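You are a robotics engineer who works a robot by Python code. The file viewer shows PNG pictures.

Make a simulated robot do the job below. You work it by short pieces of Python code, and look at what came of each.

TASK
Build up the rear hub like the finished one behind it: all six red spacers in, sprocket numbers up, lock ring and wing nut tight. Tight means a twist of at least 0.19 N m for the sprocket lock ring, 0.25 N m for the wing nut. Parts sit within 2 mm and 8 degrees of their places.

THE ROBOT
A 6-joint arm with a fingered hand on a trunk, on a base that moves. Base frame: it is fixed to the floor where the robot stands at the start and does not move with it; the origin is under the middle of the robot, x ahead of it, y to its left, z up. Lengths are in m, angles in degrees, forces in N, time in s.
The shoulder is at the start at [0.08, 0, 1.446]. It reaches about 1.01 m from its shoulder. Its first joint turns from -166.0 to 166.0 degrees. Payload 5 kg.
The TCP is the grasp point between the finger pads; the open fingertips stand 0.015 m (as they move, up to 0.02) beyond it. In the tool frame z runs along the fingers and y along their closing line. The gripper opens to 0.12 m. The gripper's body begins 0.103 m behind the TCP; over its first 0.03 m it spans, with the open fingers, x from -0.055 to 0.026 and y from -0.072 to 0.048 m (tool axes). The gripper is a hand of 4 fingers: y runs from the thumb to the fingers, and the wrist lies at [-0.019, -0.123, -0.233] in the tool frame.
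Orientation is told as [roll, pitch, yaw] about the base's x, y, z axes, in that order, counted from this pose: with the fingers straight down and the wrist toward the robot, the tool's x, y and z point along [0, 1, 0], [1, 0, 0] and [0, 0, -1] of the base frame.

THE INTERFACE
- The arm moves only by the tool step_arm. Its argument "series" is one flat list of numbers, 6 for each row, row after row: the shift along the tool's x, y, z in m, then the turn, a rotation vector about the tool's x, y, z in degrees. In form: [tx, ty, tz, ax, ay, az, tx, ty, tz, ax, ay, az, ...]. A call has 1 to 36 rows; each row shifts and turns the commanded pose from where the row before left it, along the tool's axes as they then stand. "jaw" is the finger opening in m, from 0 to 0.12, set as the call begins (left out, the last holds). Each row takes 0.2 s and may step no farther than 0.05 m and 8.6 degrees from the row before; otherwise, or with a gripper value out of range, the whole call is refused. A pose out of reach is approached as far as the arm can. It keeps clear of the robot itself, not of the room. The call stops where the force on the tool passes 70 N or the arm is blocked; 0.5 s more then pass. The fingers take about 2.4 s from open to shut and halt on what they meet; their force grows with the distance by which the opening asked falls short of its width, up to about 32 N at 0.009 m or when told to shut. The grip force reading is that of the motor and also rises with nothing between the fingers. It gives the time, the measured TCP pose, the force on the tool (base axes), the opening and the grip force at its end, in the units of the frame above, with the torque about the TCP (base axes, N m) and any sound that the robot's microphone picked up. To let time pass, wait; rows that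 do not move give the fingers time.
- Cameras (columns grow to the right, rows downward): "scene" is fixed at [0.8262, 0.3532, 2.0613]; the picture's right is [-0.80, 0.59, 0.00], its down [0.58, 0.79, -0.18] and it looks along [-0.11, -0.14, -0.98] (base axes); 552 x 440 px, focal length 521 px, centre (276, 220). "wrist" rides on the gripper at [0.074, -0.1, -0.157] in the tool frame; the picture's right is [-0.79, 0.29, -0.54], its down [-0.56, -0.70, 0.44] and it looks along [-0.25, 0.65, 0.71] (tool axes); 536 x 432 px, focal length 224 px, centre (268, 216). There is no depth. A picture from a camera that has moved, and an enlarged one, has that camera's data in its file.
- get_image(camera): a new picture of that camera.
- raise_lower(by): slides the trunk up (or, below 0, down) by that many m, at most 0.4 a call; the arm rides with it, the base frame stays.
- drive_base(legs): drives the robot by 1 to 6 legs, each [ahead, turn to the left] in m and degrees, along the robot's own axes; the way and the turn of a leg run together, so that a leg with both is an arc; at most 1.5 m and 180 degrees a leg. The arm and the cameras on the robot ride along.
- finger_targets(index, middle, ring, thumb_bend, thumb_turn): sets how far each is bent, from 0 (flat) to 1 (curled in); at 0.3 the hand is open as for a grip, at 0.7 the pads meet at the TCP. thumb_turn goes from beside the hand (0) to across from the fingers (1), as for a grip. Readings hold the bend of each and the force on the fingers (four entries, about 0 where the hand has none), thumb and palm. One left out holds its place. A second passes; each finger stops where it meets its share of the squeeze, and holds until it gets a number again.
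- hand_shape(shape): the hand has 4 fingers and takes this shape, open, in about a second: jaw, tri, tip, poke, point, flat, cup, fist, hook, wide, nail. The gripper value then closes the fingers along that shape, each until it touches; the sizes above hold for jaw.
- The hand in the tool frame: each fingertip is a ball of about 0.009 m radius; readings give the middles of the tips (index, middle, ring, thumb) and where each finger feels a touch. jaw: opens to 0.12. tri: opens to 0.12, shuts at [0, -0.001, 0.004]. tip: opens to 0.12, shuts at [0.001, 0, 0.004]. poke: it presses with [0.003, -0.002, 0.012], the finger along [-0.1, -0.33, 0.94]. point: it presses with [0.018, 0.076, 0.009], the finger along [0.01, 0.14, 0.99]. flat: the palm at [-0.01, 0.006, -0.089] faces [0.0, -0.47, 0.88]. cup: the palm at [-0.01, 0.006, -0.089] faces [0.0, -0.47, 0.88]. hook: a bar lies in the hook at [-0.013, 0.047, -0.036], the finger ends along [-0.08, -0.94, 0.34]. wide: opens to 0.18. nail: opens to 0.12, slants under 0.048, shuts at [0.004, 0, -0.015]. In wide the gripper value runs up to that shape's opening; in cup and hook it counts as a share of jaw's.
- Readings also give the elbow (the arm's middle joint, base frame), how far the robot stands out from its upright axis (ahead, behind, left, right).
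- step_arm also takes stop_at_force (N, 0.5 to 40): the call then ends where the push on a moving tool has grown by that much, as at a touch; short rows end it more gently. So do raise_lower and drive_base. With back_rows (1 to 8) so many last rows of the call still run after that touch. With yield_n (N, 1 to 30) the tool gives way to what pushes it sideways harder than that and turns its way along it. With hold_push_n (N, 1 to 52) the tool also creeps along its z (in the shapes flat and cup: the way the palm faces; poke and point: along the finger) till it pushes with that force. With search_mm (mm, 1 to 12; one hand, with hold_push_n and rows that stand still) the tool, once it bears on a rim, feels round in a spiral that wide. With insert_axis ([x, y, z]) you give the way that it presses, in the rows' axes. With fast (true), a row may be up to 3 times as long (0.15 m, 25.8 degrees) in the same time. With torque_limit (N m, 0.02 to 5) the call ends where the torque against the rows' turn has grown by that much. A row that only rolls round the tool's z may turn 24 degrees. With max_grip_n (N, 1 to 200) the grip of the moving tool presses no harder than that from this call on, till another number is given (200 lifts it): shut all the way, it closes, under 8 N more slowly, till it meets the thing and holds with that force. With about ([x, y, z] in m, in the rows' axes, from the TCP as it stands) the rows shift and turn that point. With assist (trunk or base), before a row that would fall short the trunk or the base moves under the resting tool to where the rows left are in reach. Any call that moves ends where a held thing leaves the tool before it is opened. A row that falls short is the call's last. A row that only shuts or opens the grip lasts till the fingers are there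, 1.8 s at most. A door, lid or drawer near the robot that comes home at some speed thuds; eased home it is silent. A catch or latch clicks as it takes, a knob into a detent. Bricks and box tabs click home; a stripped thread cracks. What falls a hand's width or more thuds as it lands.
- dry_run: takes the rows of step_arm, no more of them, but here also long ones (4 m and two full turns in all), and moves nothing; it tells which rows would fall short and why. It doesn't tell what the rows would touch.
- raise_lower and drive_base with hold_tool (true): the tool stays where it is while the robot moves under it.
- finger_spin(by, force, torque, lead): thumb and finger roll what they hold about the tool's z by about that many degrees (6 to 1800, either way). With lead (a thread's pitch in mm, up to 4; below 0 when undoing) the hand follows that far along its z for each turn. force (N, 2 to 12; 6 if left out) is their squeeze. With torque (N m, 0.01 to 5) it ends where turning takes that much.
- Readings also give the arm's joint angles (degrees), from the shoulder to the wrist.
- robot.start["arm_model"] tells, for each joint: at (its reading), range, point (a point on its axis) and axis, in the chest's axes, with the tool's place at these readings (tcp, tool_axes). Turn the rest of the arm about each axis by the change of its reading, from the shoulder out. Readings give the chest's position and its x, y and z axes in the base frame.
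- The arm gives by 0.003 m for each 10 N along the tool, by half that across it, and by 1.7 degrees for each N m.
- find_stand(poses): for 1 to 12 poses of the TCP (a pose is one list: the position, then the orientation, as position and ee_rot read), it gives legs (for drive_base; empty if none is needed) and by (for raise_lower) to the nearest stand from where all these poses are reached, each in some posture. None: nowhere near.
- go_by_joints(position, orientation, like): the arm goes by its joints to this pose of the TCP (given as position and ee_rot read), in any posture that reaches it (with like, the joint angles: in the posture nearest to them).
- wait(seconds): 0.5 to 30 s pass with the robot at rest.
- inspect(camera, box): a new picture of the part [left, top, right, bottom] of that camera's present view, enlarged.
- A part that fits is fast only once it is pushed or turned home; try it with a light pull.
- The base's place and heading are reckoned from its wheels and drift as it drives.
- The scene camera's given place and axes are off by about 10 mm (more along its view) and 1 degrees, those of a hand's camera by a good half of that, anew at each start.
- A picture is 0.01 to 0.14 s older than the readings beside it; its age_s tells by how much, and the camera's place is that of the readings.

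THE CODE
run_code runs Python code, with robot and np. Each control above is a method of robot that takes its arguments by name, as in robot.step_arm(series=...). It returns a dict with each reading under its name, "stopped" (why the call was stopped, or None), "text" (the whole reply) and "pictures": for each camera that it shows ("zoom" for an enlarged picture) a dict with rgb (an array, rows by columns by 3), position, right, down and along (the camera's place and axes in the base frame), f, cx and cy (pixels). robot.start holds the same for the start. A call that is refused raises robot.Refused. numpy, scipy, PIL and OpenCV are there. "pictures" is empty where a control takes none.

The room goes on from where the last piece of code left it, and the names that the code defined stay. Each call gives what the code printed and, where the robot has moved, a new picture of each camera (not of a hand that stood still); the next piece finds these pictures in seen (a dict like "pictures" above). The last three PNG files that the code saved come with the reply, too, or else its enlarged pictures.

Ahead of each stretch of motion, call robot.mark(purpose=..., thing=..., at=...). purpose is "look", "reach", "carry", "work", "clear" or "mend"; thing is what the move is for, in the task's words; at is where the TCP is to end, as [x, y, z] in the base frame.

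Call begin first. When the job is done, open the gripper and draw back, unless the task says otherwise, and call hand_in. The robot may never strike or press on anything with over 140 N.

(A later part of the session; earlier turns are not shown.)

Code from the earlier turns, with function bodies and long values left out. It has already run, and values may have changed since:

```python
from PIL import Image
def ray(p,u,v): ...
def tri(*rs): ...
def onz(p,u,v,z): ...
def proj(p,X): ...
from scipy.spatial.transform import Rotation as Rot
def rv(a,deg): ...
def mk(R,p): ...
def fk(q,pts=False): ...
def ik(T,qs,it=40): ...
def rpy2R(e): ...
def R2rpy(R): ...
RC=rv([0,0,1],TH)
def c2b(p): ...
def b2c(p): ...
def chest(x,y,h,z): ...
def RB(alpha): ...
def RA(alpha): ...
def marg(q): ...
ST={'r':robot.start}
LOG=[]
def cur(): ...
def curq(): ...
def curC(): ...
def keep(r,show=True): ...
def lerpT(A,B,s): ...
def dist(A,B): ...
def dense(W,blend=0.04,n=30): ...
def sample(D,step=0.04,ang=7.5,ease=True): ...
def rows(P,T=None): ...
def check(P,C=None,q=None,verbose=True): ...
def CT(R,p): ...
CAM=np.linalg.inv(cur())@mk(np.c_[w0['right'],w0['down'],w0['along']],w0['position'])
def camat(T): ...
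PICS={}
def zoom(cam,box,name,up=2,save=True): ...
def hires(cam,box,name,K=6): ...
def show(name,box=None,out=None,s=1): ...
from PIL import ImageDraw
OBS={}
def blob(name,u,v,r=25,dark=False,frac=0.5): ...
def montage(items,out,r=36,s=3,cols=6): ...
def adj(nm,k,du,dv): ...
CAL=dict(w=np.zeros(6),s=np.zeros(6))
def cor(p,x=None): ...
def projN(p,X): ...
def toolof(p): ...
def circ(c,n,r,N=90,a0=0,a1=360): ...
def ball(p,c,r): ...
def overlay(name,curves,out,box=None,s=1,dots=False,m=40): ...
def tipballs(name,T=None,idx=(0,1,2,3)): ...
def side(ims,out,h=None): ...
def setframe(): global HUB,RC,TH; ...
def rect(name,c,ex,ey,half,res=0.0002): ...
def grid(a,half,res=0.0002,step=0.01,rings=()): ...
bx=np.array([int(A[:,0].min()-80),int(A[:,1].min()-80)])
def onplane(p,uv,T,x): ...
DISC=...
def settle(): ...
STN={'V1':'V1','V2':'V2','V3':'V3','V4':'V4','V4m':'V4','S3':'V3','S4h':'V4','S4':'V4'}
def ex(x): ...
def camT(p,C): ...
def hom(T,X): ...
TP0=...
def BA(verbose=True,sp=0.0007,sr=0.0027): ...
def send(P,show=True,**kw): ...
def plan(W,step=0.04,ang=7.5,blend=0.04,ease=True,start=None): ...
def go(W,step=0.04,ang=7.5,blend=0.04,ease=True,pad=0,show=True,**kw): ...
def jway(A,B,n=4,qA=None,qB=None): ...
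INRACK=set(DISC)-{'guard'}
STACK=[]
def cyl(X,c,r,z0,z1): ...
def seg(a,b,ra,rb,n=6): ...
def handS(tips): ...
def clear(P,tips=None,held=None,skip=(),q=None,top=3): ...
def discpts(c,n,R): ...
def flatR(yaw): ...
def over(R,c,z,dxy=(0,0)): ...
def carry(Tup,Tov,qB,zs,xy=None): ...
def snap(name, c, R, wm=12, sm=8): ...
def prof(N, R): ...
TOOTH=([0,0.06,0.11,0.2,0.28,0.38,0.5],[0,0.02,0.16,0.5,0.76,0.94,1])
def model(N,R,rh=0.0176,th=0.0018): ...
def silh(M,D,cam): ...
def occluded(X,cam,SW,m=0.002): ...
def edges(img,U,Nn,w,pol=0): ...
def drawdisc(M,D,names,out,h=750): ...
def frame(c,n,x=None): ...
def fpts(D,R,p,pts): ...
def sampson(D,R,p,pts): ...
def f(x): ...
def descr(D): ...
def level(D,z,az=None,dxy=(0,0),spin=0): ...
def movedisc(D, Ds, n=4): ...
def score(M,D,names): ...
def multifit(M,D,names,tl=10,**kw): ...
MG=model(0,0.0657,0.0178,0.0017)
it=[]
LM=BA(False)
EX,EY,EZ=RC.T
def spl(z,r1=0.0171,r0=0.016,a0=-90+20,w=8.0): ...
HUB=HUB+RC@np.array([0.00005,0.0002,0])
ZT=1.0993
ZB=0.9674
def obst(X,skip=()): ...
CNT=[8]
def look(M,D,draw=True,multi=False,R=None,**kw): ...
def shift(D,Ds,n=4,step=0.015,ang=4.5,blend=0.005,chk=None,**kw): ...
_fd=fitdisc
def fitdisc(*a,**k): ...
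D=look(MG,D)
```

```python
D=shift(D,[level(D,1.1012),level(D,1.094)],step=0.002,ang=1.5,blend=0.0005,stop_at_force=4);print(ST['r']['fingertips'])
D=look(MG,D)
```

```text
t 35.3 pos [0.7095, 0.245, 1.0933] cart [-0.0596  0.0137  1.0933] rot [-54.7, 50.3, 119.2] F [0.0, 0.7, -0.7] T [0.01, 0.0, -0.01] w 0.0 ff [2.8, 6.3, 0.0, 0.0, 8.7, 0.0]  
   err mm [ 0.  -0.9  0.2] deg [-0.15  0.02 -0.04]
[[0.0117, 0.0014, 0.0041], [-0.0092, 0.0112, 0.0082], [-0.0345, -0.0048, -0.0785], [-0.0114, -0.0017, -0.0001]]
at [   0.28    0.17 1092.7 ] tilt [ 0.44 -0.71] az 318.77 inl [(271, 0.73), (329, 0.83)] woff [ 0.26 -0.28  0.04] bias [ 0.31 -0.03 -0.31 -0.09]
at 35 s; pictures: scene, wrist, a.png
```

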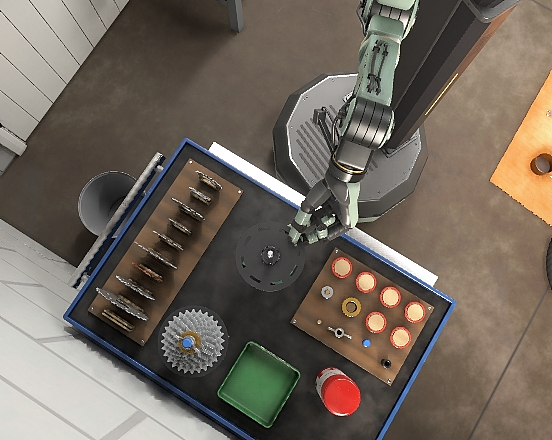

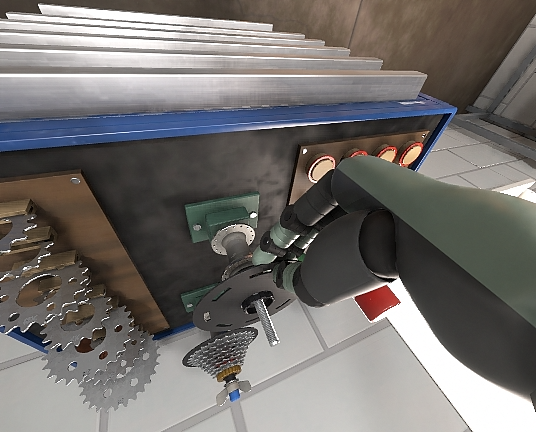

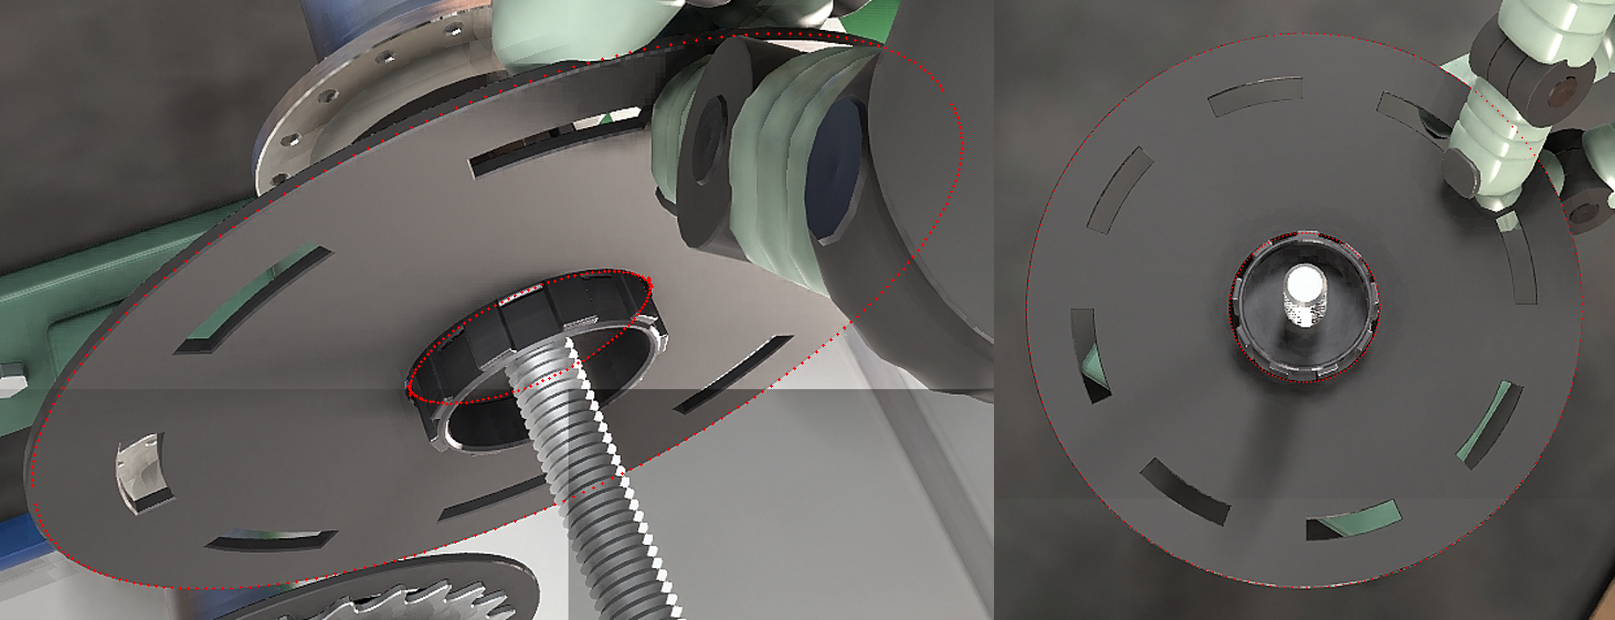

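```python
D=shift(D,level(D,1.0668,dxy=(0.0002,0.0001)),step=0.006,ang=1.5,stop_at_force=4);print(ST['r']['fingertips'])
D=look(MG,D)
Gc=np.linalg.inv(cur())@D;print(Gc[:3,2],Gc[:3,3])
for n,t in dict(index=[0.012,0.023,0.0056],middle=[-0.0116,0.023,0.0054],thumb=[0,-0.024,0.003]).items():
    x=hom(np.linalg.inv(Gc),np.array(t));print(n,np.hypot(*x[:2]).round(4),x[2].round(4))
p=cor('S3')
for n,s,x in [('mDIP',(176,217),-0.005),('mPIP',(277,166),-0.005)]: print(n,onplane(p,np.array(s)/1.5+bx,CAL['TT']['V3'],x))
print(TP0)
```

```text
t 37.2 pos [0.7082, 0.2458, 1.0666] cart [-0.0604  0.0149  1.0666] rot [-55.6, 51.2, 118.5] F [0.3, -0.2, 0.7] T [0.04, 0.01, -0.03] w 0.0 ff [4.0, 5.3, 0.0, 0.0, 9.5, 0.0]  
   err mm [-0.8  0.4 -0. ] deg [-0.28 -0.2  -0.04]
[[0.0113, -0.0003, 0.0045], [-0.0092, 0.0112, 0.0082], [-0.0345, -0.0048, -0.0785], [-0.0107, -0.0032, -0.0007]]
at [   0.04    0.17 1065.51] tilt [2.53 1.26] az 318.75 inl [(211, 0.7), (318, 0.75)] woff [-0.18  0.36 -0.04] bias [ 0.15  0.1  -0.54 -0.16]
[-0.5536 -0.7674 -0.3233] [-0.0194 -0.0121  0.0579]
index 0.0648 -0.0274
middle 0.062 -0.0142
thumb 0.0572 0.0162
mDIP [-0.005   0.1043 -0.0271]
mPIP [-0.005   0.0864 -0.0546]
{'p1': array([-0.0291, -0.0254, -0.1543]), 'p2': array([-0.0048, -0.0251, -0.1543]), 'p3': array([-0.0049, -0.0001, -0.1362]), 'p4': array([-0.0292, -0.0001, -0.1358]), 'thIP': array([ 0.0089, -0.0694, -0.0223]), 'thMCP': array([ 0.0096, -0.0507, -0.0544]), 'iDIP': array([ 0.0193,  0.0727, -0.0175]), 'iPIP': array([ 0.0215,  0.0591, -0.0448])}
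at 37 s; pictures: scene, wrist, a.png
```

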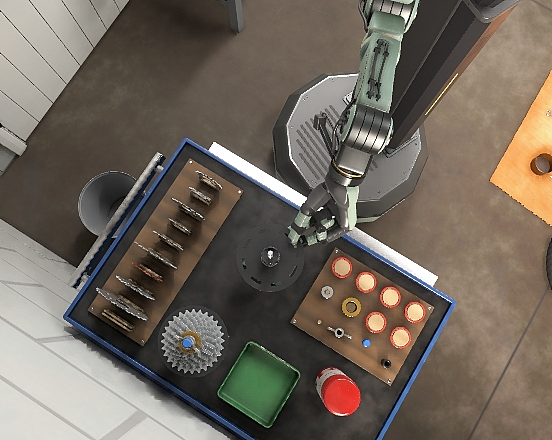

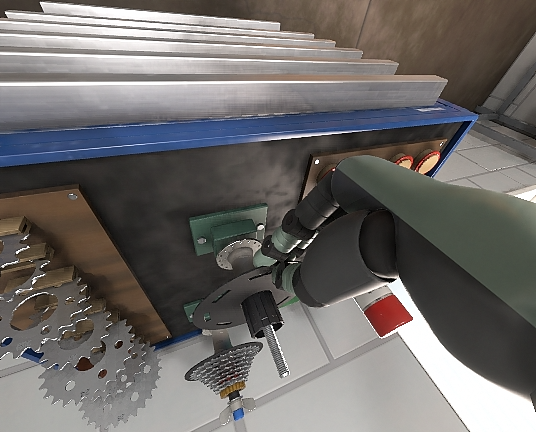

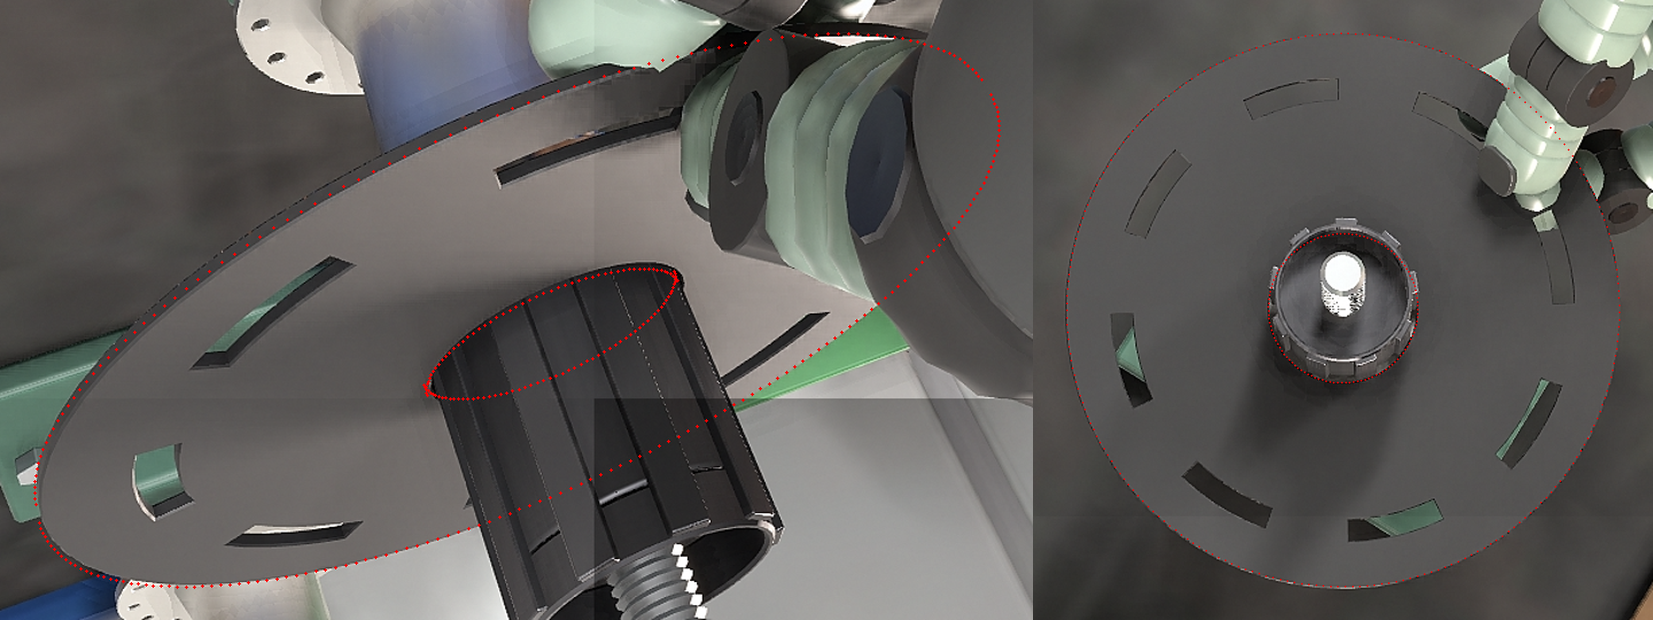

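```python
def handS(tips):
    t=np.array(tips);S=[]
    for i,m in enumerate(([0.012,0.04,-0.088],[-0.014,0.042,-0.09],[-0.04,0.037,-0.088])):
        m=np.array(m);L=np.linalg.norm(t[i]-m);Lf=(0.097,0.11,0.1)[i];h=np.sqrt(max(0,Lf**2-L**2))/2*0.9
        d=(t[i]-m)/L;k=(t[i]*0.55+m*0.45)+h*np.array([0,d[2],-d[1]])
        S+=seg(t[i],k,0.009,0.0105,9)+seg(k,m,0.0105,0.012)
    b=np.array([-0.003,-0.03,-0.103]);k=t[3]*0.5+b*0.5+[0,0.004,0]
    S+=seg(t[3],k,0.009,0.013,9)+seg(t[3]*0.3+b*0.7,b,0.021,0.022,3)
    for x in(-0.035,-0.015,0.005): S+=seg([x,0.025,-0.098],[x,-0.05,-0.148],0.021,0.024)
    S+=seg([-0.019,-0.06,-0.15],[-0.019,-0.123,-0.233],0.04,0.055,4)+[np.r_[0.078,-0.106,-0.165,0.024]]
    return np.array(S)
def rackD(k):
    x,R,N=DISC[k];return mk(RC@np.c_[[0,-1,0],[0,0,1],[-1,0,0]],c2b([x,-0.1992,ZB+R]))
MS={k:model(k,DISC[k][1]) for k in(28,24,21,19,17,15,13,12)}
RD={}
for k,names in((28,['V2','V3','V4','S1']),(24,['V1','V2','S1']),(21,['V2','V4','S1'])):
    RD[k]=fitdisc(MS[k],rackD(k),names,ws=(8,5,3),hand=False,wsig=1e-5,verbose=False,prior=[.001,.001,.001,.02,.02,.05]);E=np.linalg.inv(rackD(k))@RD[k]
    print(k,b2c(RD[k][:3,3]),np.degrees(Rot.from_matrix(E[:3,:3]).as_rotvec()).round(1))
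drawdisc(MS[28],RD[28],['V2','V4','S1'],'a',h=560);drawdisc(MS[24],RD[24],['V1','V2'],'b',h=600)
def pinchT(D,tm,tt,alpha,ang=0,off=0):
    # tool pose: middle tip tm and thumb tip tt on a line at angle ang in the disc's plane; hand leans alpha toward the number side
    u=np.array(tm)-np.array(tt);u/=np.linalg.norm(u);z=np.array([0,0,1.])-u*u[2];z/=np.linalg.norm(z)
    A=mk(np.c_[np.cross(u,z),u,z],(np.array(tm)+np.array(tt))/2)
    a=np.radians(alpha);Rz=rv([0,0,1],ang);y=Rz@[1,0,0];z=Rz@[0,-np.cos(a),-np.sin(a)]
    return D@mk(np.c_[np.cross(y,z),y,z],Rz@[0,off,0])@np.linalg.inv(A)
IDX=[0.011,0.125,-0.028];RNG=[-0.042,0.118,-0.036]
tips=[IDX,[-0.014,0.1,-0.004],RNG,[0,-0.0445,0.004]]
for al in(25,30,35,40,45):
    for ang in(6.4,-6.4):
        T=pinchT(RD[28],tips[1],tips[3],al,ang);print(al,ang,end=' ');clear([T],tips,skip=('rack28',),top=3)
```

```text
28 [ 0.2277 -0.2001  1.0258] [ 0.8 -0.6  1.2]
24 [ 0.1139 -0.1986  1.0186] [0.3 0.2 1.2]
21 [ 0.1899 -0.1985  1.0128] [ 0.9  0.4 -0.2]
25 6.4 clear: [(('hand', 'model'), 11.0, 0), (('hand', 'rack21'), 26.5, 0), (('hand', 'rack24'), 35.2, 0)]
25 -6.4 clear: [(('hand', 'model'), 21.0, 0), (('hand', 'rack21'), 28.5, 0), (('hand', 'rack24'), 35.0, 0)]
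30 6.4 clear: [(('hand', 'model'), 11.0, 0), (('arm', 'axle'), 20.9, 0), (('hand', 'rack21'), 24.1, 0)]
30 -6.4 clear: [(('hand', 'model'), 21.1, 0), (('hand', 'rack21'), 25.8, 0), (('hand', 'rack24'), 26.3, 0)]
35 6.4 clear: [(('arm', 'axle'), 8.7, 0), (('hand', 'model'), 11.5, 0), (('hand', 'rack24'), 16.8, 0)]
35 -6.4 clear: [(('hand', 'rack24'), 16.8, 0), (('hand', 'model'), 21.2, 0), (('hand', 'rack21'), 23.0, 0)]
40 6.4 clear: [(('arm', 'axle'), 0.9, 0), (('hand', 'rack24'), 7.1, 0), (('hand', 'model'), 12.6, 0)]
40 -6.4 clear: [(('hand', 'rack24'), 7.1, 0), (('hand', 'rackrust'), 20.3, 0), (('hand', 'rack21'), 20.5, 0)]
45 6.4 clear: [(('hand', 'rack24'), -2.3, 0), (('arm', 'axle'), -1.3, 0), (('hand', 'axle'), 0.7, 0)]
45 -6.4 clear: [(('hand', 'rack24'), -2.3, 0), (('hand', 'rackrust'), 14.2, 0), (('hand', 'rack21'), 18.4, 0)]
at 37 s; pictures: b.png
```

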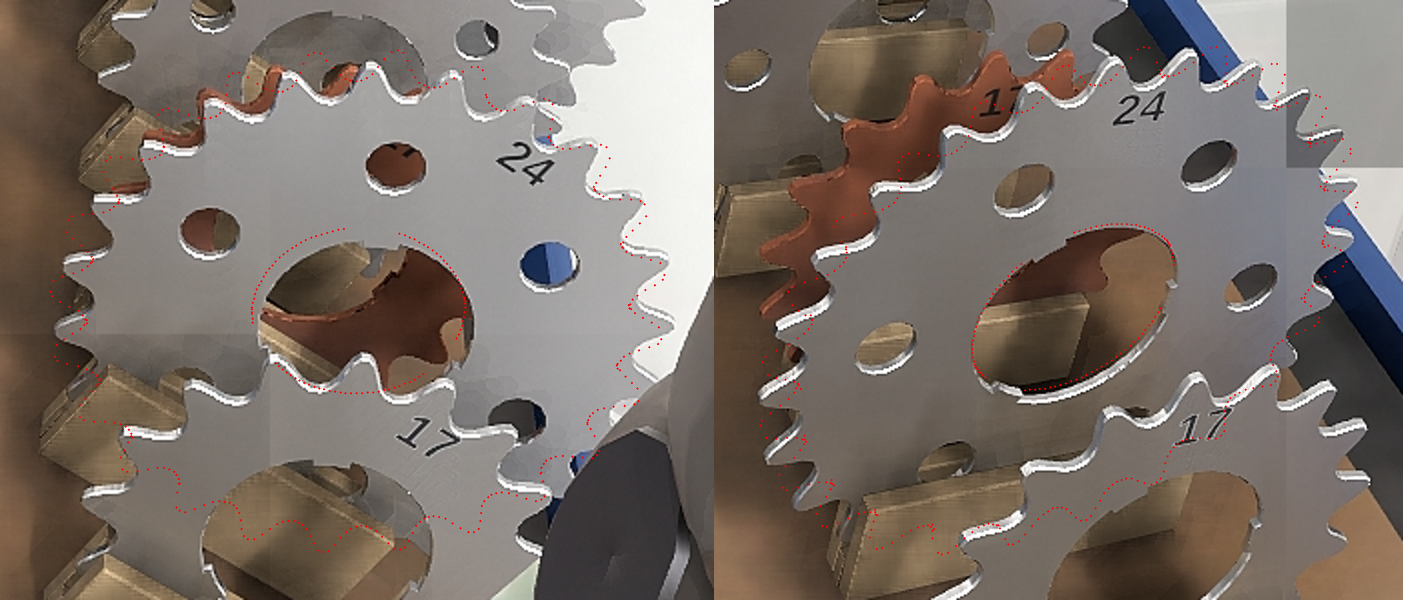

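```python
_cor=cor
def cor(p,x=None):
    if isinstance(p,str) and x is None and PICS[p]['cam']=='wrist' and STN.get(p) in CAL['TT']:
        return camT(PICS[p],CAL['TT'][STN[p]]@CAM@ex(CAL['w']))
    return _cor(p,x)
def prof(N,R):
    if N==0:
        t=np.linspace(0,2*np.pi,240,endpoint=False);r=np.full_like(t,R)
    else:
        t=np.linspace(0,2*np.pi,N*14,endpoint=False);ph=np.abs((t*N/(2*np.pi))%1-.5)
        r=R-0.006*np.interp(ph,TOOTH[0],TOOTH[1])
    P=np.c_[r*np.cos(t),r*np.sin(t)];d=np.roll(P,-1,0)-np.roll(P,1,0);n=np.c_[d[:,1],-d[:,0]];return P,n/np.linalg.norm(n,axis=1)[:,None]
MS={k:model(k,DISC[k][1]) for k in(28,24,21,19,17,15,13,12)}
def rectdisc(n,k,D=None,res=None):
    D=rackD(k) if D is None else D;R=DISC[k][1];half=R+0.004;res=half/230
    im=Image.fromarray(rect(n,D[:3,3]+D[:3,2]*0.0009,D[:3,0],D[:3,1],half,res));d=ImageDraw.Draw(im)
    for x,y in MS[k]['P']: a,b=im.width/2+x/res-.5,im.height/2-y/res-.5;d.ellipse([a-.8,b-.8,a+.8,b+.8],fill=(255,0,0))
    return im
side([rectdisc(n,k) for n,k in(('V2',28),('V2',24),('V2',21),('V2',17))],'a')
side([rectdisc(n,k) for n,k in(('W6f',19),('V1',15),('V2',13),('W6f',12))],'b')
```

```text
at 37 s; pictures: a.png, b.png
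```

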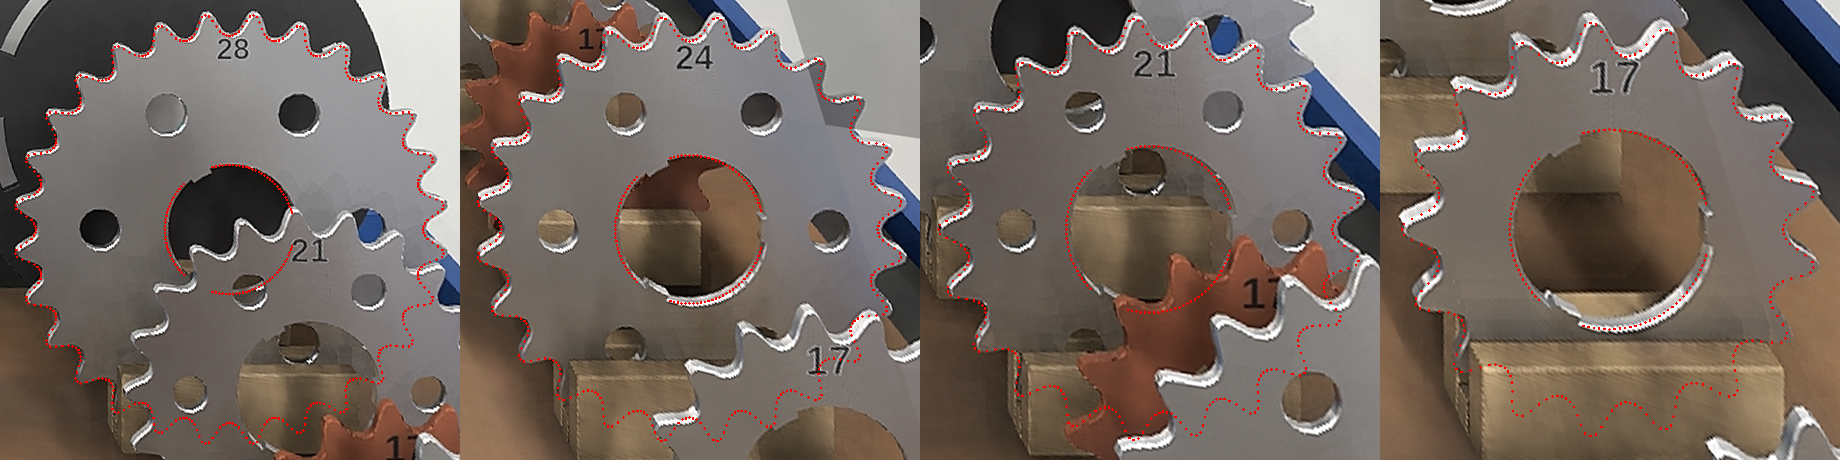

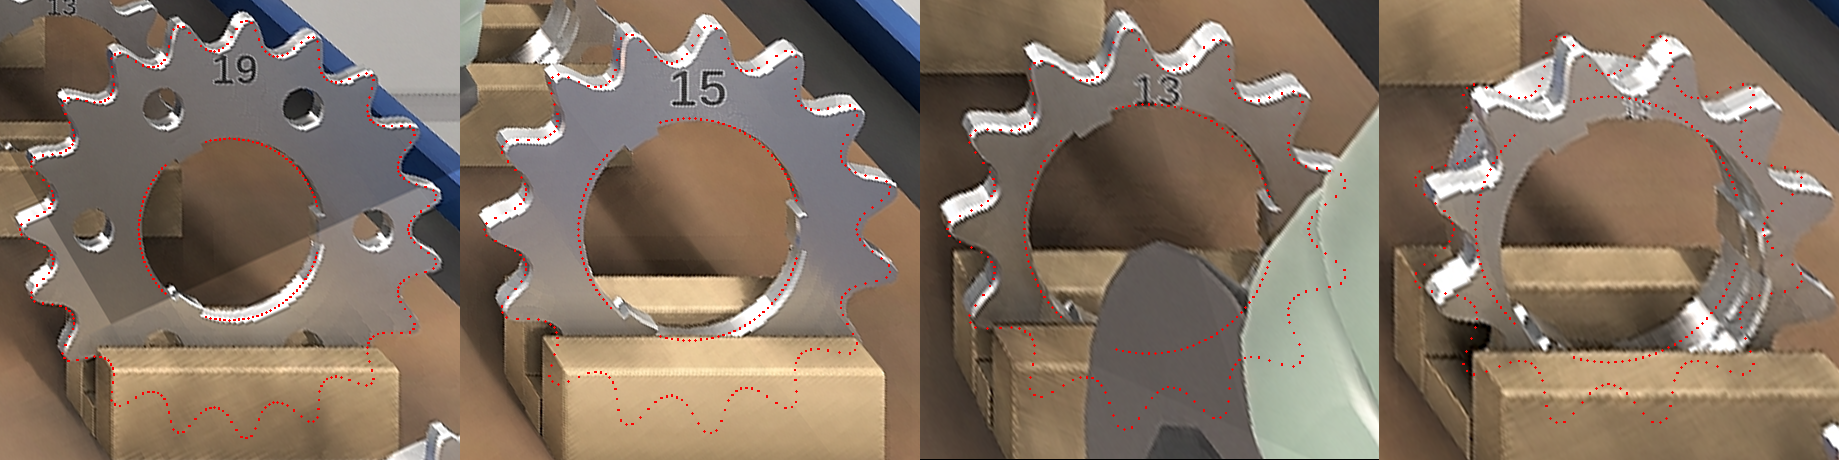

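```python
DISC[12]=(-0.0402,0.0265,12)
RD={k:rackD(k) for k in MS}
Tg=pinchT(RD[28],tips[1],tips[3],32,0)
for az in(30,70,110):
    Dp=mk(RC@rv([0,0,1],az),c2b([0,0,1.075]));Tp=Dp@np.linalg.inv(RD[28])@Tg;STACK[:]=[(0.066,1.0655)]
    print(az,end=' ');q=clear([Tp],tips,q=[-40,5,115,-25,-70,-40]);print('   q',q.round(0),marg(q).round(0))
out=cur()[:3,3]-c2b([0,0,0]);out[2]=0;out/=np.linalg.norm(out)
A=ST['cmd'].copy();A[:3,3]+=out*0.04
B=A.copy();B[:3,3]+=out*0.01+EZ*0.11
Tpre=Tg.copy();Tpre[2,3]+=0.085
W=[A]+carry(B,Tpre,[-20,30,60,-40,-60,110],[1.19,1.18,1.15]);P=plan(W,blend=0.03);check(P)
t30=[[0.012,0.024,0.0056],[-0.0116,0.024,0.0054],[-0.0345,-0.005,-0.078],[0,-0.025,0.003]]
clear(P[1:],t30,top=4);clear([Tpre],tips)
```

```text
30 clear: [(('hand', 'st0'), 1.8, 0), (('hand', 'body'), 35.2, 0), (('hand', 'axle'), 43.3, 0)]
   q [-48.  -2. 115. -42. -69. -30.] 32.0
70 clear: [(('hand', 'st0'), 1.8, 0), (('hand', 'body'), 35.2, 0), (('hand', 'axle'), 43.3, 0)]
   q [-22.  -8. 122.  22. -56. -98.] 25.0
110 clear: [(('hand', 'st0'), 1.8, 0), (('hand', 'body'), 35.2, 0), (('hand', 'axle'), 43.3, 0)]
   q [  -4.    8.  104.   59.  -91. -141.] 24.0
rows 34 margin 5 err 0.0 maxdq 8.9 end q [-22.  36.  72. -35. -75.  93.]
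clear: [(('hand', 'rack28'), 10.3, 32), (('hand', 'axle'), 21.1, 10), (('hand', 'st0'), 25.5, 0), (('hand', 'model'), 48.6, 30)]
clear: [(('hand', 'model'), 38.6, 0), (('hand', 'rack28'), 44.2, 0), (('hand', 'rack21'), 77.5, 0)]
at 37 s; pictures: none, as the robot has not moved
```

```python
Tpre[2,3]+=0.007
W=[A]+carry(B,Tpre,[-20,30,60,-40,-60,110],[1.19,1.185,1.16]);P=plan(W,blend=0.03)
print(robot.dry_run(series=rows(P,ST['cmd']))['text'][:200])
robot.mark(purpose='clear',thing='spoke guard disc',at=[float(x) for x in A[:3,3]])
r=keep(robot.step_arm(series=[0]*6,jaw=0.03));print(r['fingertips'])
robot.mark(purpose='reach',thing='sprocket 28',at=[float(x) for x in Tg[:3,3]])
r=send(P)
r=keep(robot.finger_targets(index=0.0,middle=0.135,ring=0.0,thumb_bend=0.465));print(r['bend'],r['fingertips'])
```

```text
every row is in reach
fingertips at the last pose, as now bent (base frame): [[1.058, 0.193, 1.125], [1.05, 0.175, 1.111], [0.984, 0.157, 1.171], [1.038, 0.185, 1.117]]
t 38.8 pos [0.7084, 0.246, 1.0664] cart [-0.0602  0.015   1.0664] rot [-55.5, 51.1, 118.5] F [0.0, -0.3, 0.9] T [0.03, -0.02, 0.05] w 0.0307 ff [0.1, 0.0, 0.1, 0.0, 0.0, 0.0]  
[[0.0106, 0.0235, 0.0052], [-0.0098, 0.0235, 0.0049], [-0.0332, -0.0086, -0.0664], [-0.0005, -0.0258, 0.0029]]
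t 46.0 pos [1.0476, 0.1865, 1.1226] cart [ 0.2292 -0.1717  1.1226] rot [32.5, -0.4, -60.8] F [0.3, -0.4, 0.8] T [-0.02, 0.01, -0.04] w 0.0307 ff [0.0, 0.1, 0.1, 0.0, 0.1, 0.0]  
   err mm [-0.8 -0.7  0.9] deg [-0.09 -0.37 -0.04]
t 47.3 pos [1.0474, 0.1866, 1.1226] cart [ 0.2291 -0.1715  1.1226] rot [32.4, -0.5, -60.7] F [-0.6, -0.3, 0.7] T [0.0, 0.02, -0.03] w 0.0722 ff [0.1, 0.0, 0.0, 0.0, 0.0, 0.0]  
[0.48, 0.47, 0.9, 0.47, 1.0] [[0.0088, 0.0409, 0.0064], [-0.0142, 0.0401, 0.0092], [-0.0347, -0.0071, -0.0549], [-0.0031, -0.0459, 0.0044]]
at 47 s; pictures: scene, wrist
```

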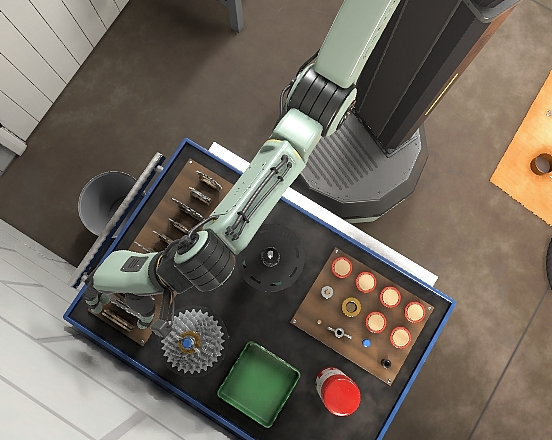

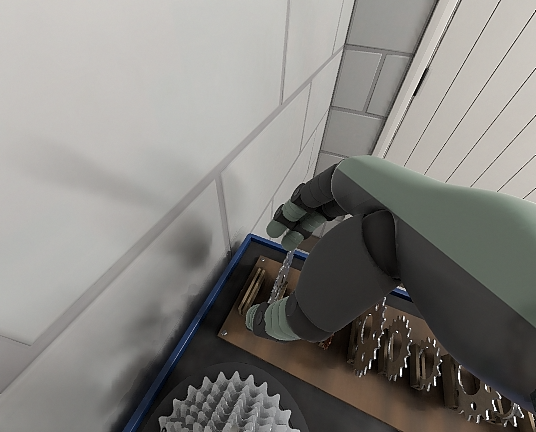

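```python
zoom('scene',[70,240,190,340],'a');zoom('scene',[225,215,315,300],'b');
```

```text
at 47 s; pictures: a.png, b.png
```

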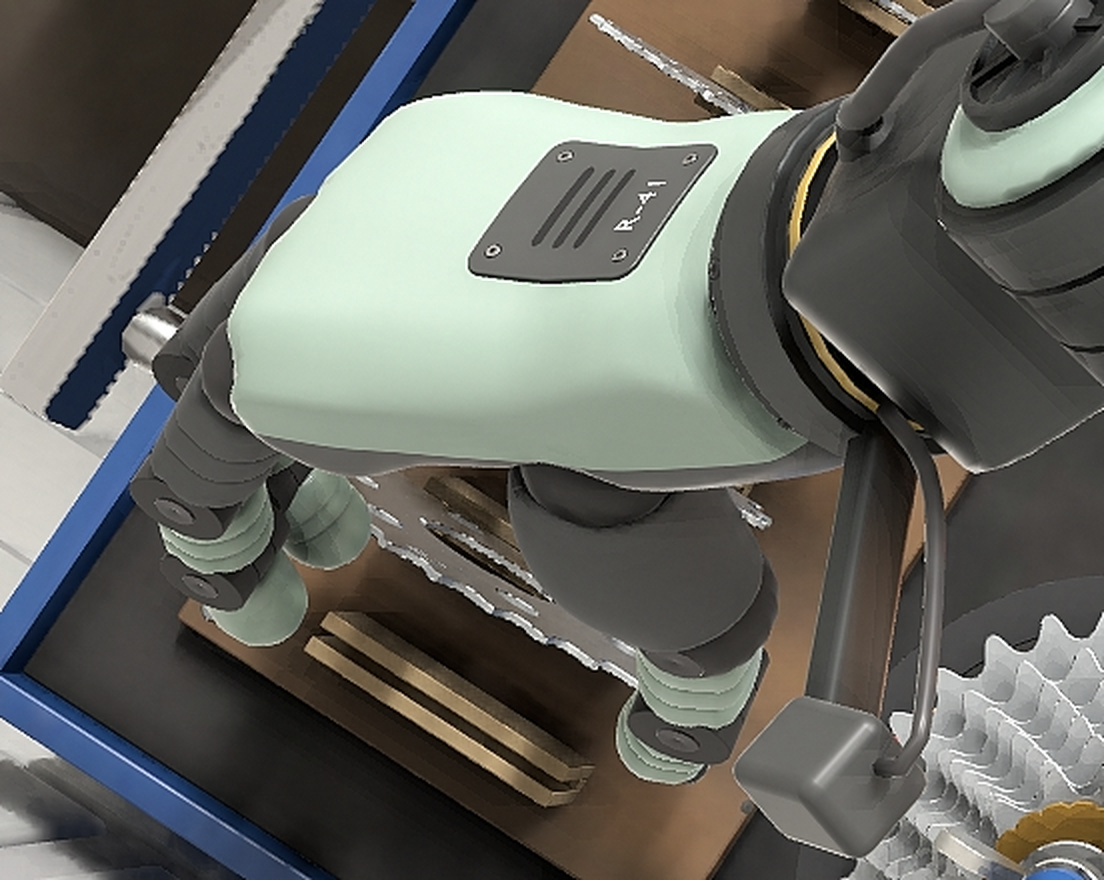

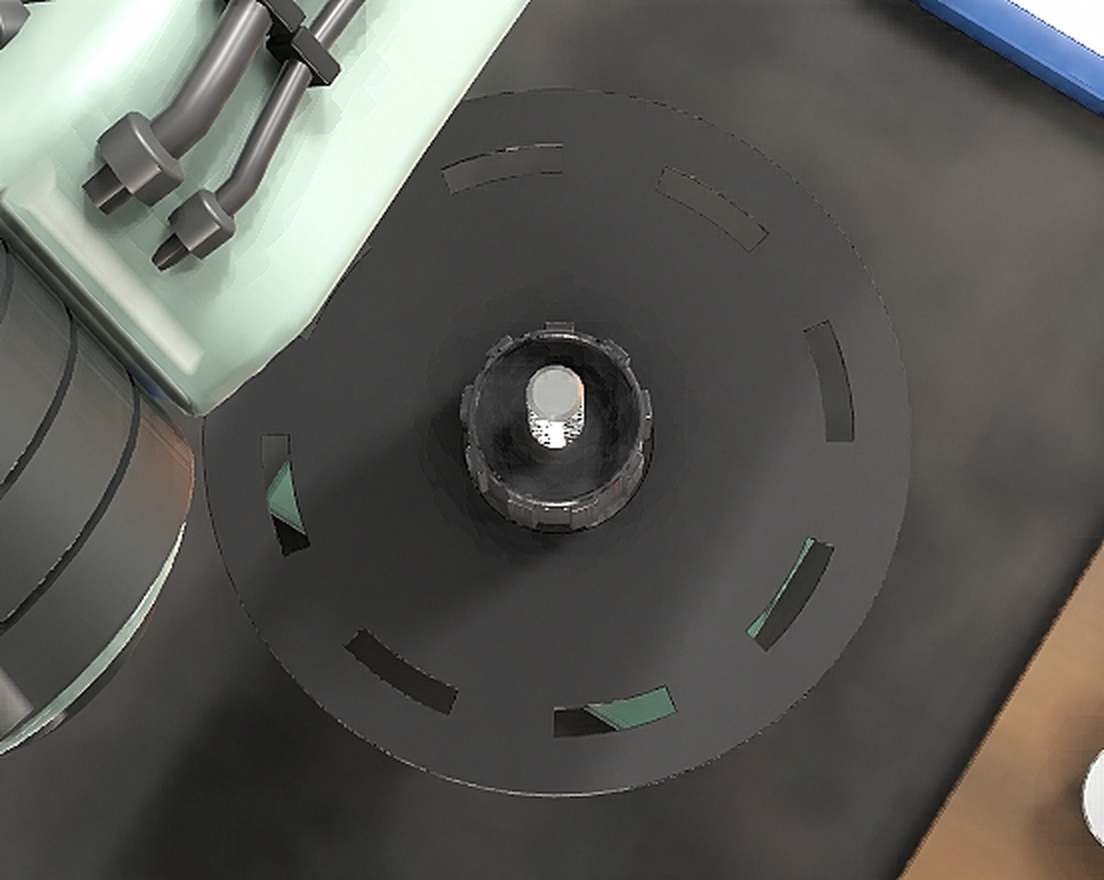

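```python
r=keep(robot.hand_shape(shape='jaw'));print(r['bend'],r['fingertips'])
r=keep(robot.finger_targets(index=0.0,middle=0.135,ring=0.1,thumb_bend=0.465));print(r['bend'],r['fingertips'])
```

```text
t 48.2 pos [1.0474, 0.1866, 1.1227] cart [ 0.2291 -0.1715  1.1227] rot [32.4, -0.5, -60.7] F [0.4, -0.9, 0.0] T [0.0, 0.02, 0.01] w 0.114 ff [0.0, 0.0, 0.1, 0.0, 0.0, 0.0]  
[0.31, 0.3, 0.35, 0.33, 0.97] [[0.0072, 0.0665, 0.0039], [-0.0154, 0.069, 0.005], [-0.0355, 0.061, 0.0016], [-0.0005, -0.0696, 0.0024]]
t 49.5 pos [1.0474, 0.1866, 1.1227] cart [ 0.2291 -0.1715  1.1227] rot [32.4, -0.5, -60.7] F [-0.8, 0.1, 0.8] T [-0.02, -0.01, 0.0] w 0.1233 ff [0.0, 0.0, 0.0, 0.0, 0.1, 0.0]  
[0.24, 0.21, 0.21, 0.34, 0.97] [[0.0111, 0.08, -0.0014], [-0.0143, 0.0876, -0.0014], [-0.0396, 0.0859, -0.006], [0.0021, -0.0581, 0.0043]]
at 49 s; pictures: scene, wrist
```

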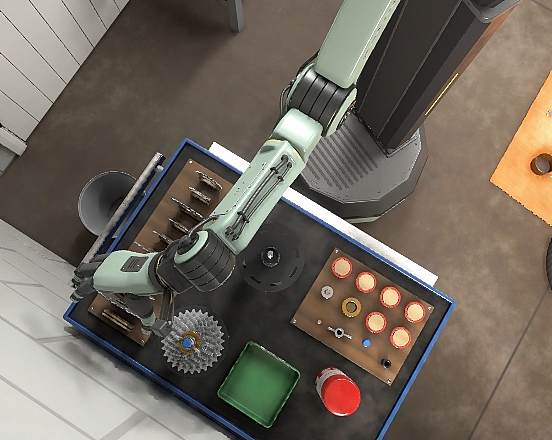

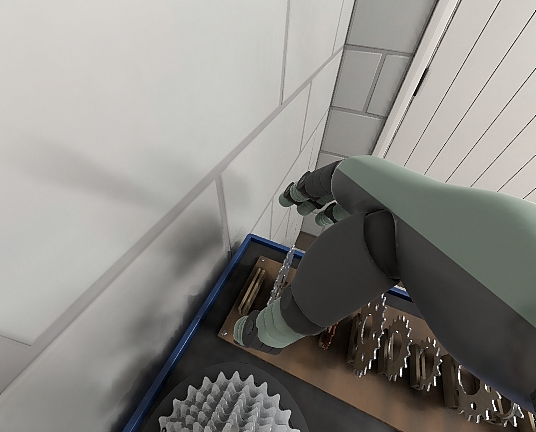

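```python
T=Tg.copy();T[2,3]+=0.062
r=go(T,step=0.008,max_grip_n=12);print(r['bend'],r['fingertips'],r['gripper_force'])
```

```text
t 51.2 pos [1.048, 0.1873, 1.0934] cart [ 0.2299 -0.1711  1.0934] rot [32.4, -0.5, -60.7] F [1.0, -0.5, 0.4] T [0.03, 0.05, 0.02] w 0.1574 ff [0.0, 0.1, 0.1, 0.0, 0.0, 0.1]  
   err mm [-0.1 -0.2  1.7] deg [-0.2  -0.29  0.06]
[0.12, 0.14, 0.1, 0.17, 1.0] [[0.0133, 0.0989, -0.0127], [-0.0133, 0.1026, -0.0052], [-0.0397, 0.1035, -0.0148], [0.0081, -0.074, 0.0009]] 0.0
at 51 s; pictures: scene, wrist
```

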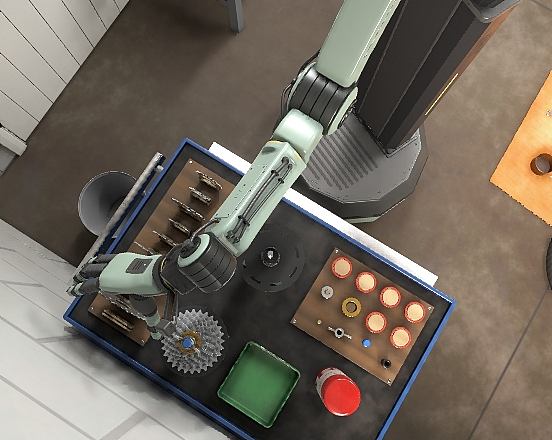

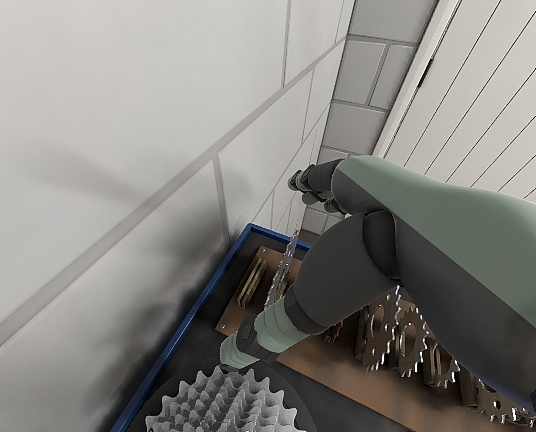

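```python
r=keep(robot.finger_targets(thumb_bend=0.465));print(r['bend'],r['fingertips'],r['gripper_force']);print(r['text'])
```

```text
t 52.5 pos [1.0479, 0.1872, 1.0935] cart [ 0.2297 -0.1712  1.0935] rot [32.4, -0.5, -60.7] F [-0.9, 0.2, 0.8] T [0.01, 0.0, 0.0] w 0.1616 ff [0.0, 0.0, 0.0, 0.1, 0.1, 0.0]  
[0.07, 0.13, 0.1, 0.32, 0.98] [[0.0141, 0.1044, -0.0181], [-0.0147, 0.1034, -0.0045], [-0.0397, 0.1035, -0.0148], [0.0004, -0.0687, 0.0013]] 0.0
clock: 52.5
position: [1.0479, 0.1872, 1.0935]
ee_rot: [32.4, -0.5, -60.7]
ft_force: [-0.9, 0.2, 0.8]
mean force: [0.0, 0.12, 0.01]
ft_torque: [0.01, 0.0, 0.0]
width: 0.1616
gripper_force: 0.0
shape: fingers
bend: [0.07, 0.13, 0.1, 0.32, 0.98]
finger forces: [0.0, 0.0, 0.0, 0.1, 0.1, 0.0]
fingertips: [[0.0141, 0.1044, -0.0181], [-0.0147, 0.1034, -0.0045], [-0.0397, 0.1035, -0.0148], [0.0004, -0.0687, 0.0013]]
joint angles: [-22.1, 35.6, 0.0, 69.4, -35.2, -71.9, 94.6]
elbow: [0.5515, 0.1021, 1.227]
trunk travel left (down, up): [-0.815, 0.025]
robot x, y, heading: [0.2238, 0.0005, -0.1]
stands out: [0.894, 0.296, 0.338, 0.338]
chest position: [0.2217, -0.0007, 1.5356]
chest axes: [[1.0, -0.0029, -0.0001], [0.0029, 1.0, -0.0001], [0.0001, 0.0001, 1.0]]
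at 52 s; pictures: scene, wrist
```

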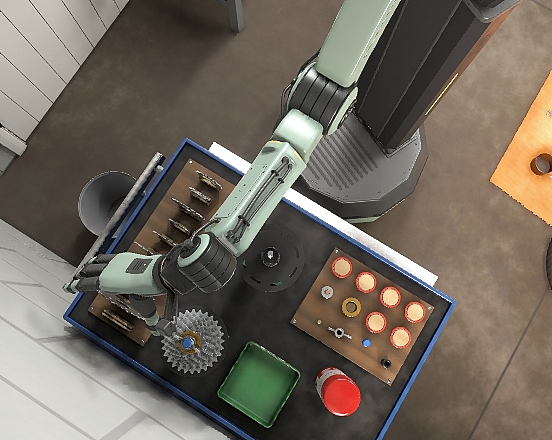

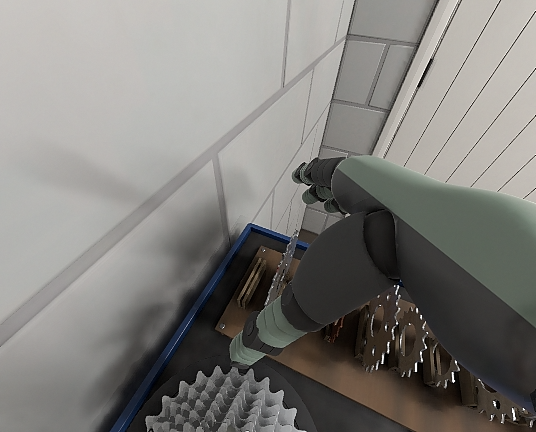

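```python
r=keep(robot.wait(seconds=1.2));print(r['bend'],r['fingertips'],r['gripper_force'])
```

```text
t 53.7 pos [1.0479, 0.1872, 1.0935] cart [ 0.2297 -0.1712  1.0935] rot [32.4, -0.5, -60.7] F [0.5, -0.1, 0.4] T [0.0, -0.01, -0.03] w 0.1699 ff [0.1, 0.0, 0.0, 0.1, 0.0, 0.1]  
[0.01, 0.13, 0.1, 0.32, 0.99] [[0.0144, 0.1126, -0.0263], [-0.0147, 0.1034, -0.0045], [-0.0397, 0.1035, -0.0148], [0.0014, -0.0686, 0.0033]] 0.0
at 54 s; pictures: scene, wrist
```

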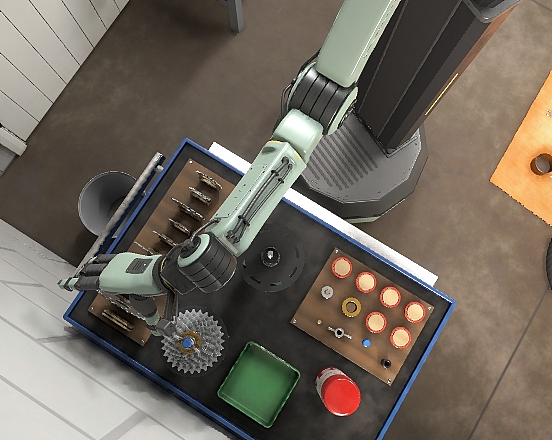

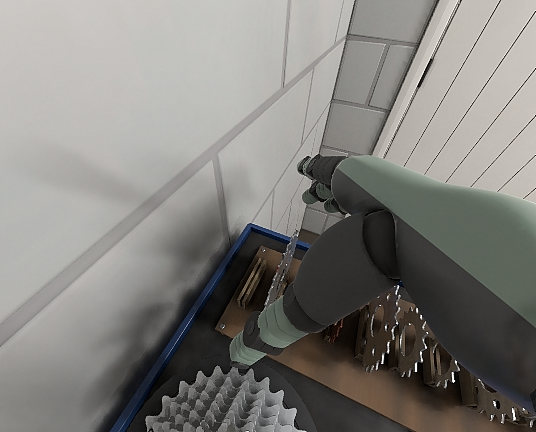

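```python
r=keep(robot.finger_targets(thumb_bend=0.465));print(r['bend'],r['fingertips'],r['gripper_force'])
```

```text
t 55.0 pos [1.0479, 0.1872, 1.0935] cart [ 0.2297 -0.1712  1.0935] rot [32.4, -0.5, -60.7] F [0.9, 0.2, 0.6] T [0.0, 0.0, 0.01] w 0.1721 ff [0.1, 0.1, 0.0, 0.0, 0.1, 0.0]  
[0.0, 0.13, 0.1, 0.3, 0.97] [[0.0153, 0.1139, -0.0281], [-0.0147, 0.1034, -0.0045], [-0.0397, 0.1035, -0.0148], [0.0008, -0.0699, 0.0022]] 0.1
at 55 s; pictures: scene, wrist
```

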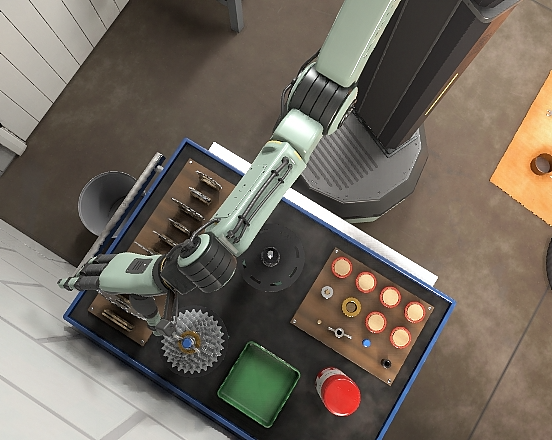

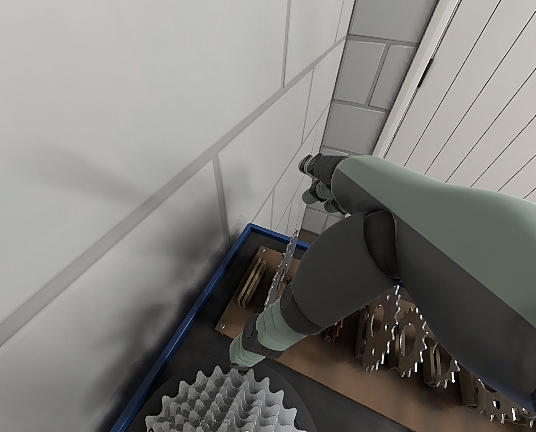

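```python
for l in LOG[-8:]: print(l['clock'],l['shape'],l['bend'],l['fingertips'][3],l['gripper_force'])
r=keep(robot.finger_targets(thumb_bend=0.52,thumb_turn=1.0));print(r['bend'],r['fingertips'],r['gripper_force'])
```

```text
46.0 tri [0.6, 0.6, 0.95, 0.59, 1.0] [-0.0002, -0.0242, 0.0031] 0.2
47.3 fingers [0.48, 0.47, 0.9, 0.47, 1.0] [-0.0031, -0.0459, 0.0044] 0.1
48.2 jaw [0.31, 0.3, 0.35, 0.33, 0.97] [-0.0005, -0.0696, 0.0024] 0.0
49.5 fingers [0.24, 0.21, 0.21, 0.34, 0.97] [0.0021, -0.0581, 0.0043] 0.0
51.2 fingers [0.12, 0.14, 0.1, 0.17, 1.0] [0.0081, -0.074, 0.0009] 0.0
52.5 fingers [0.07, 0.13, 0.1, 0.32, 0.98] [0.0004, -0.0687, 0.0013] 0.0
53.7 fingers [0.01, 0.13, 0.1, 0.32, 0.99] [0.0014, -0.0686, 0.0033] 0.0
55.0 fingers [0.0, 0.13, 0.1, 0.3, 0.97] [0.0008, -0.0699, 0.0022] 0.1
t 56.3 pos [1.0479, 0.1872, 1.0935] cart [ 0.2297 -0.1712  1.0935] rot [32.4, -0.5, -60.7] F [0.4, 0.0, 0.3] T [0.03, 0.0, 0.01] w 0.1725 ff [0.1, 0.0, 0.1, 0.0, 0.1, 0.0]  
[0.0, 0.13, 0.1, 0.32, 1.0] [[0.0148, 0.1166, -0.0304], [-0.0147, 0.1034, -0.0045], [-0.0397, 0.1035, -0.0148], [-0.0051, -0.0668, 0.0026]] 0.1
at 56 s; pictures: scene, wrist
```

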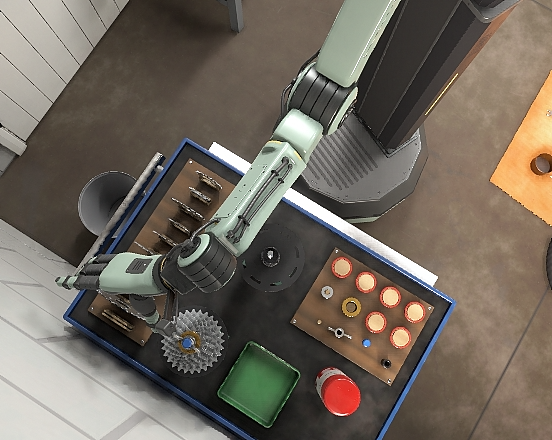

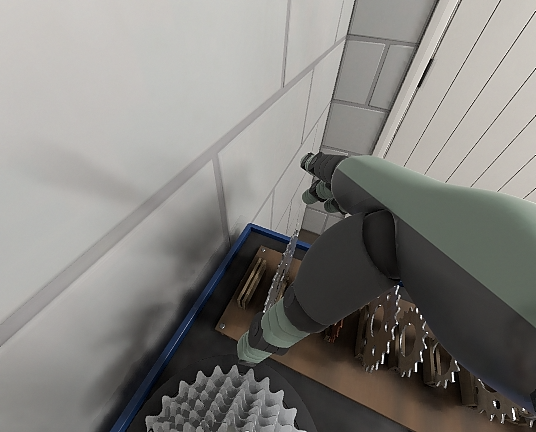

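```python
r=keep(robot.finger_targets(index=0.04,thumb_bend=0.465,thumb_turn=0.97));print(r['bend'],r['fingertips'],r['gripper_force'])
```

```text
t 57.6 pos [1.0479, 0.1872, 1.0935] cart [ 0.2297 -0.1712  1.0935] rot [32.4, -0.5, -60.7] F [-0.1, 0.0, 0.0] T [0.0, 0.02, 0.02] w 0.1732 ff [0.0, 0.1, 0.0, 0.0, 0.0, 0.1]  
[0.0, 0.13, 0.1, 0.3, 0.98] [[0.0141, 0.1138, -0.0274], [-0.0147, 0.1034, -0.0045], [-0.0397, 0.1035, -0.0148], [0.0032, -0.0711, 0.0023]] 0.0
at 58 s; pictures: scene, wrist
```

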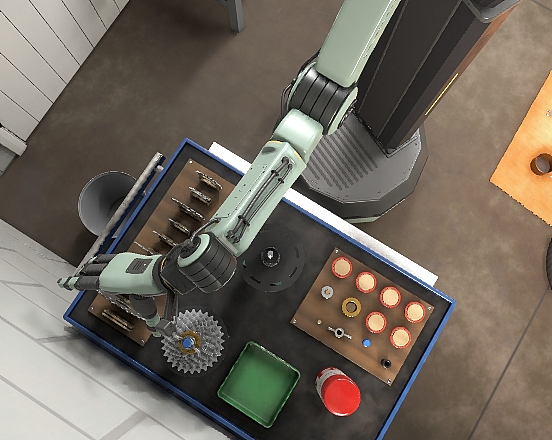

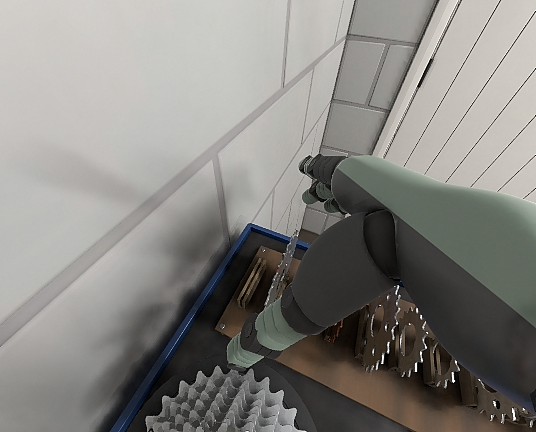

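```python
hires('wrist',[205,260,345,390],'Wt');hires('scene',[115,285,185,345],'St')
side([overlay('Wt',tipballs('Wt',idx=(3,)),None,box=(0,0,840,780)),overlay('St',tipballs('St',toolof('Wt'),idx=(3,)),None,box=(0,0,420,360),s=2)],'a',h=760)
print([robot.get_image(camera=c)['pictures'][c]['age_s'] for c in('scene','wrist')])
clear([cur()],top=4)
```

```text
[0.091, 0.019]
clear: [(('hand', 'model'), 10.8, 0), (('hand', 'rack28'), 32.1, 0), (('hand', 'rack21'), 55.5, 0), (('hand', 'rack24'), 74.3, 0)]
at 58 s; pictures: a.png
```

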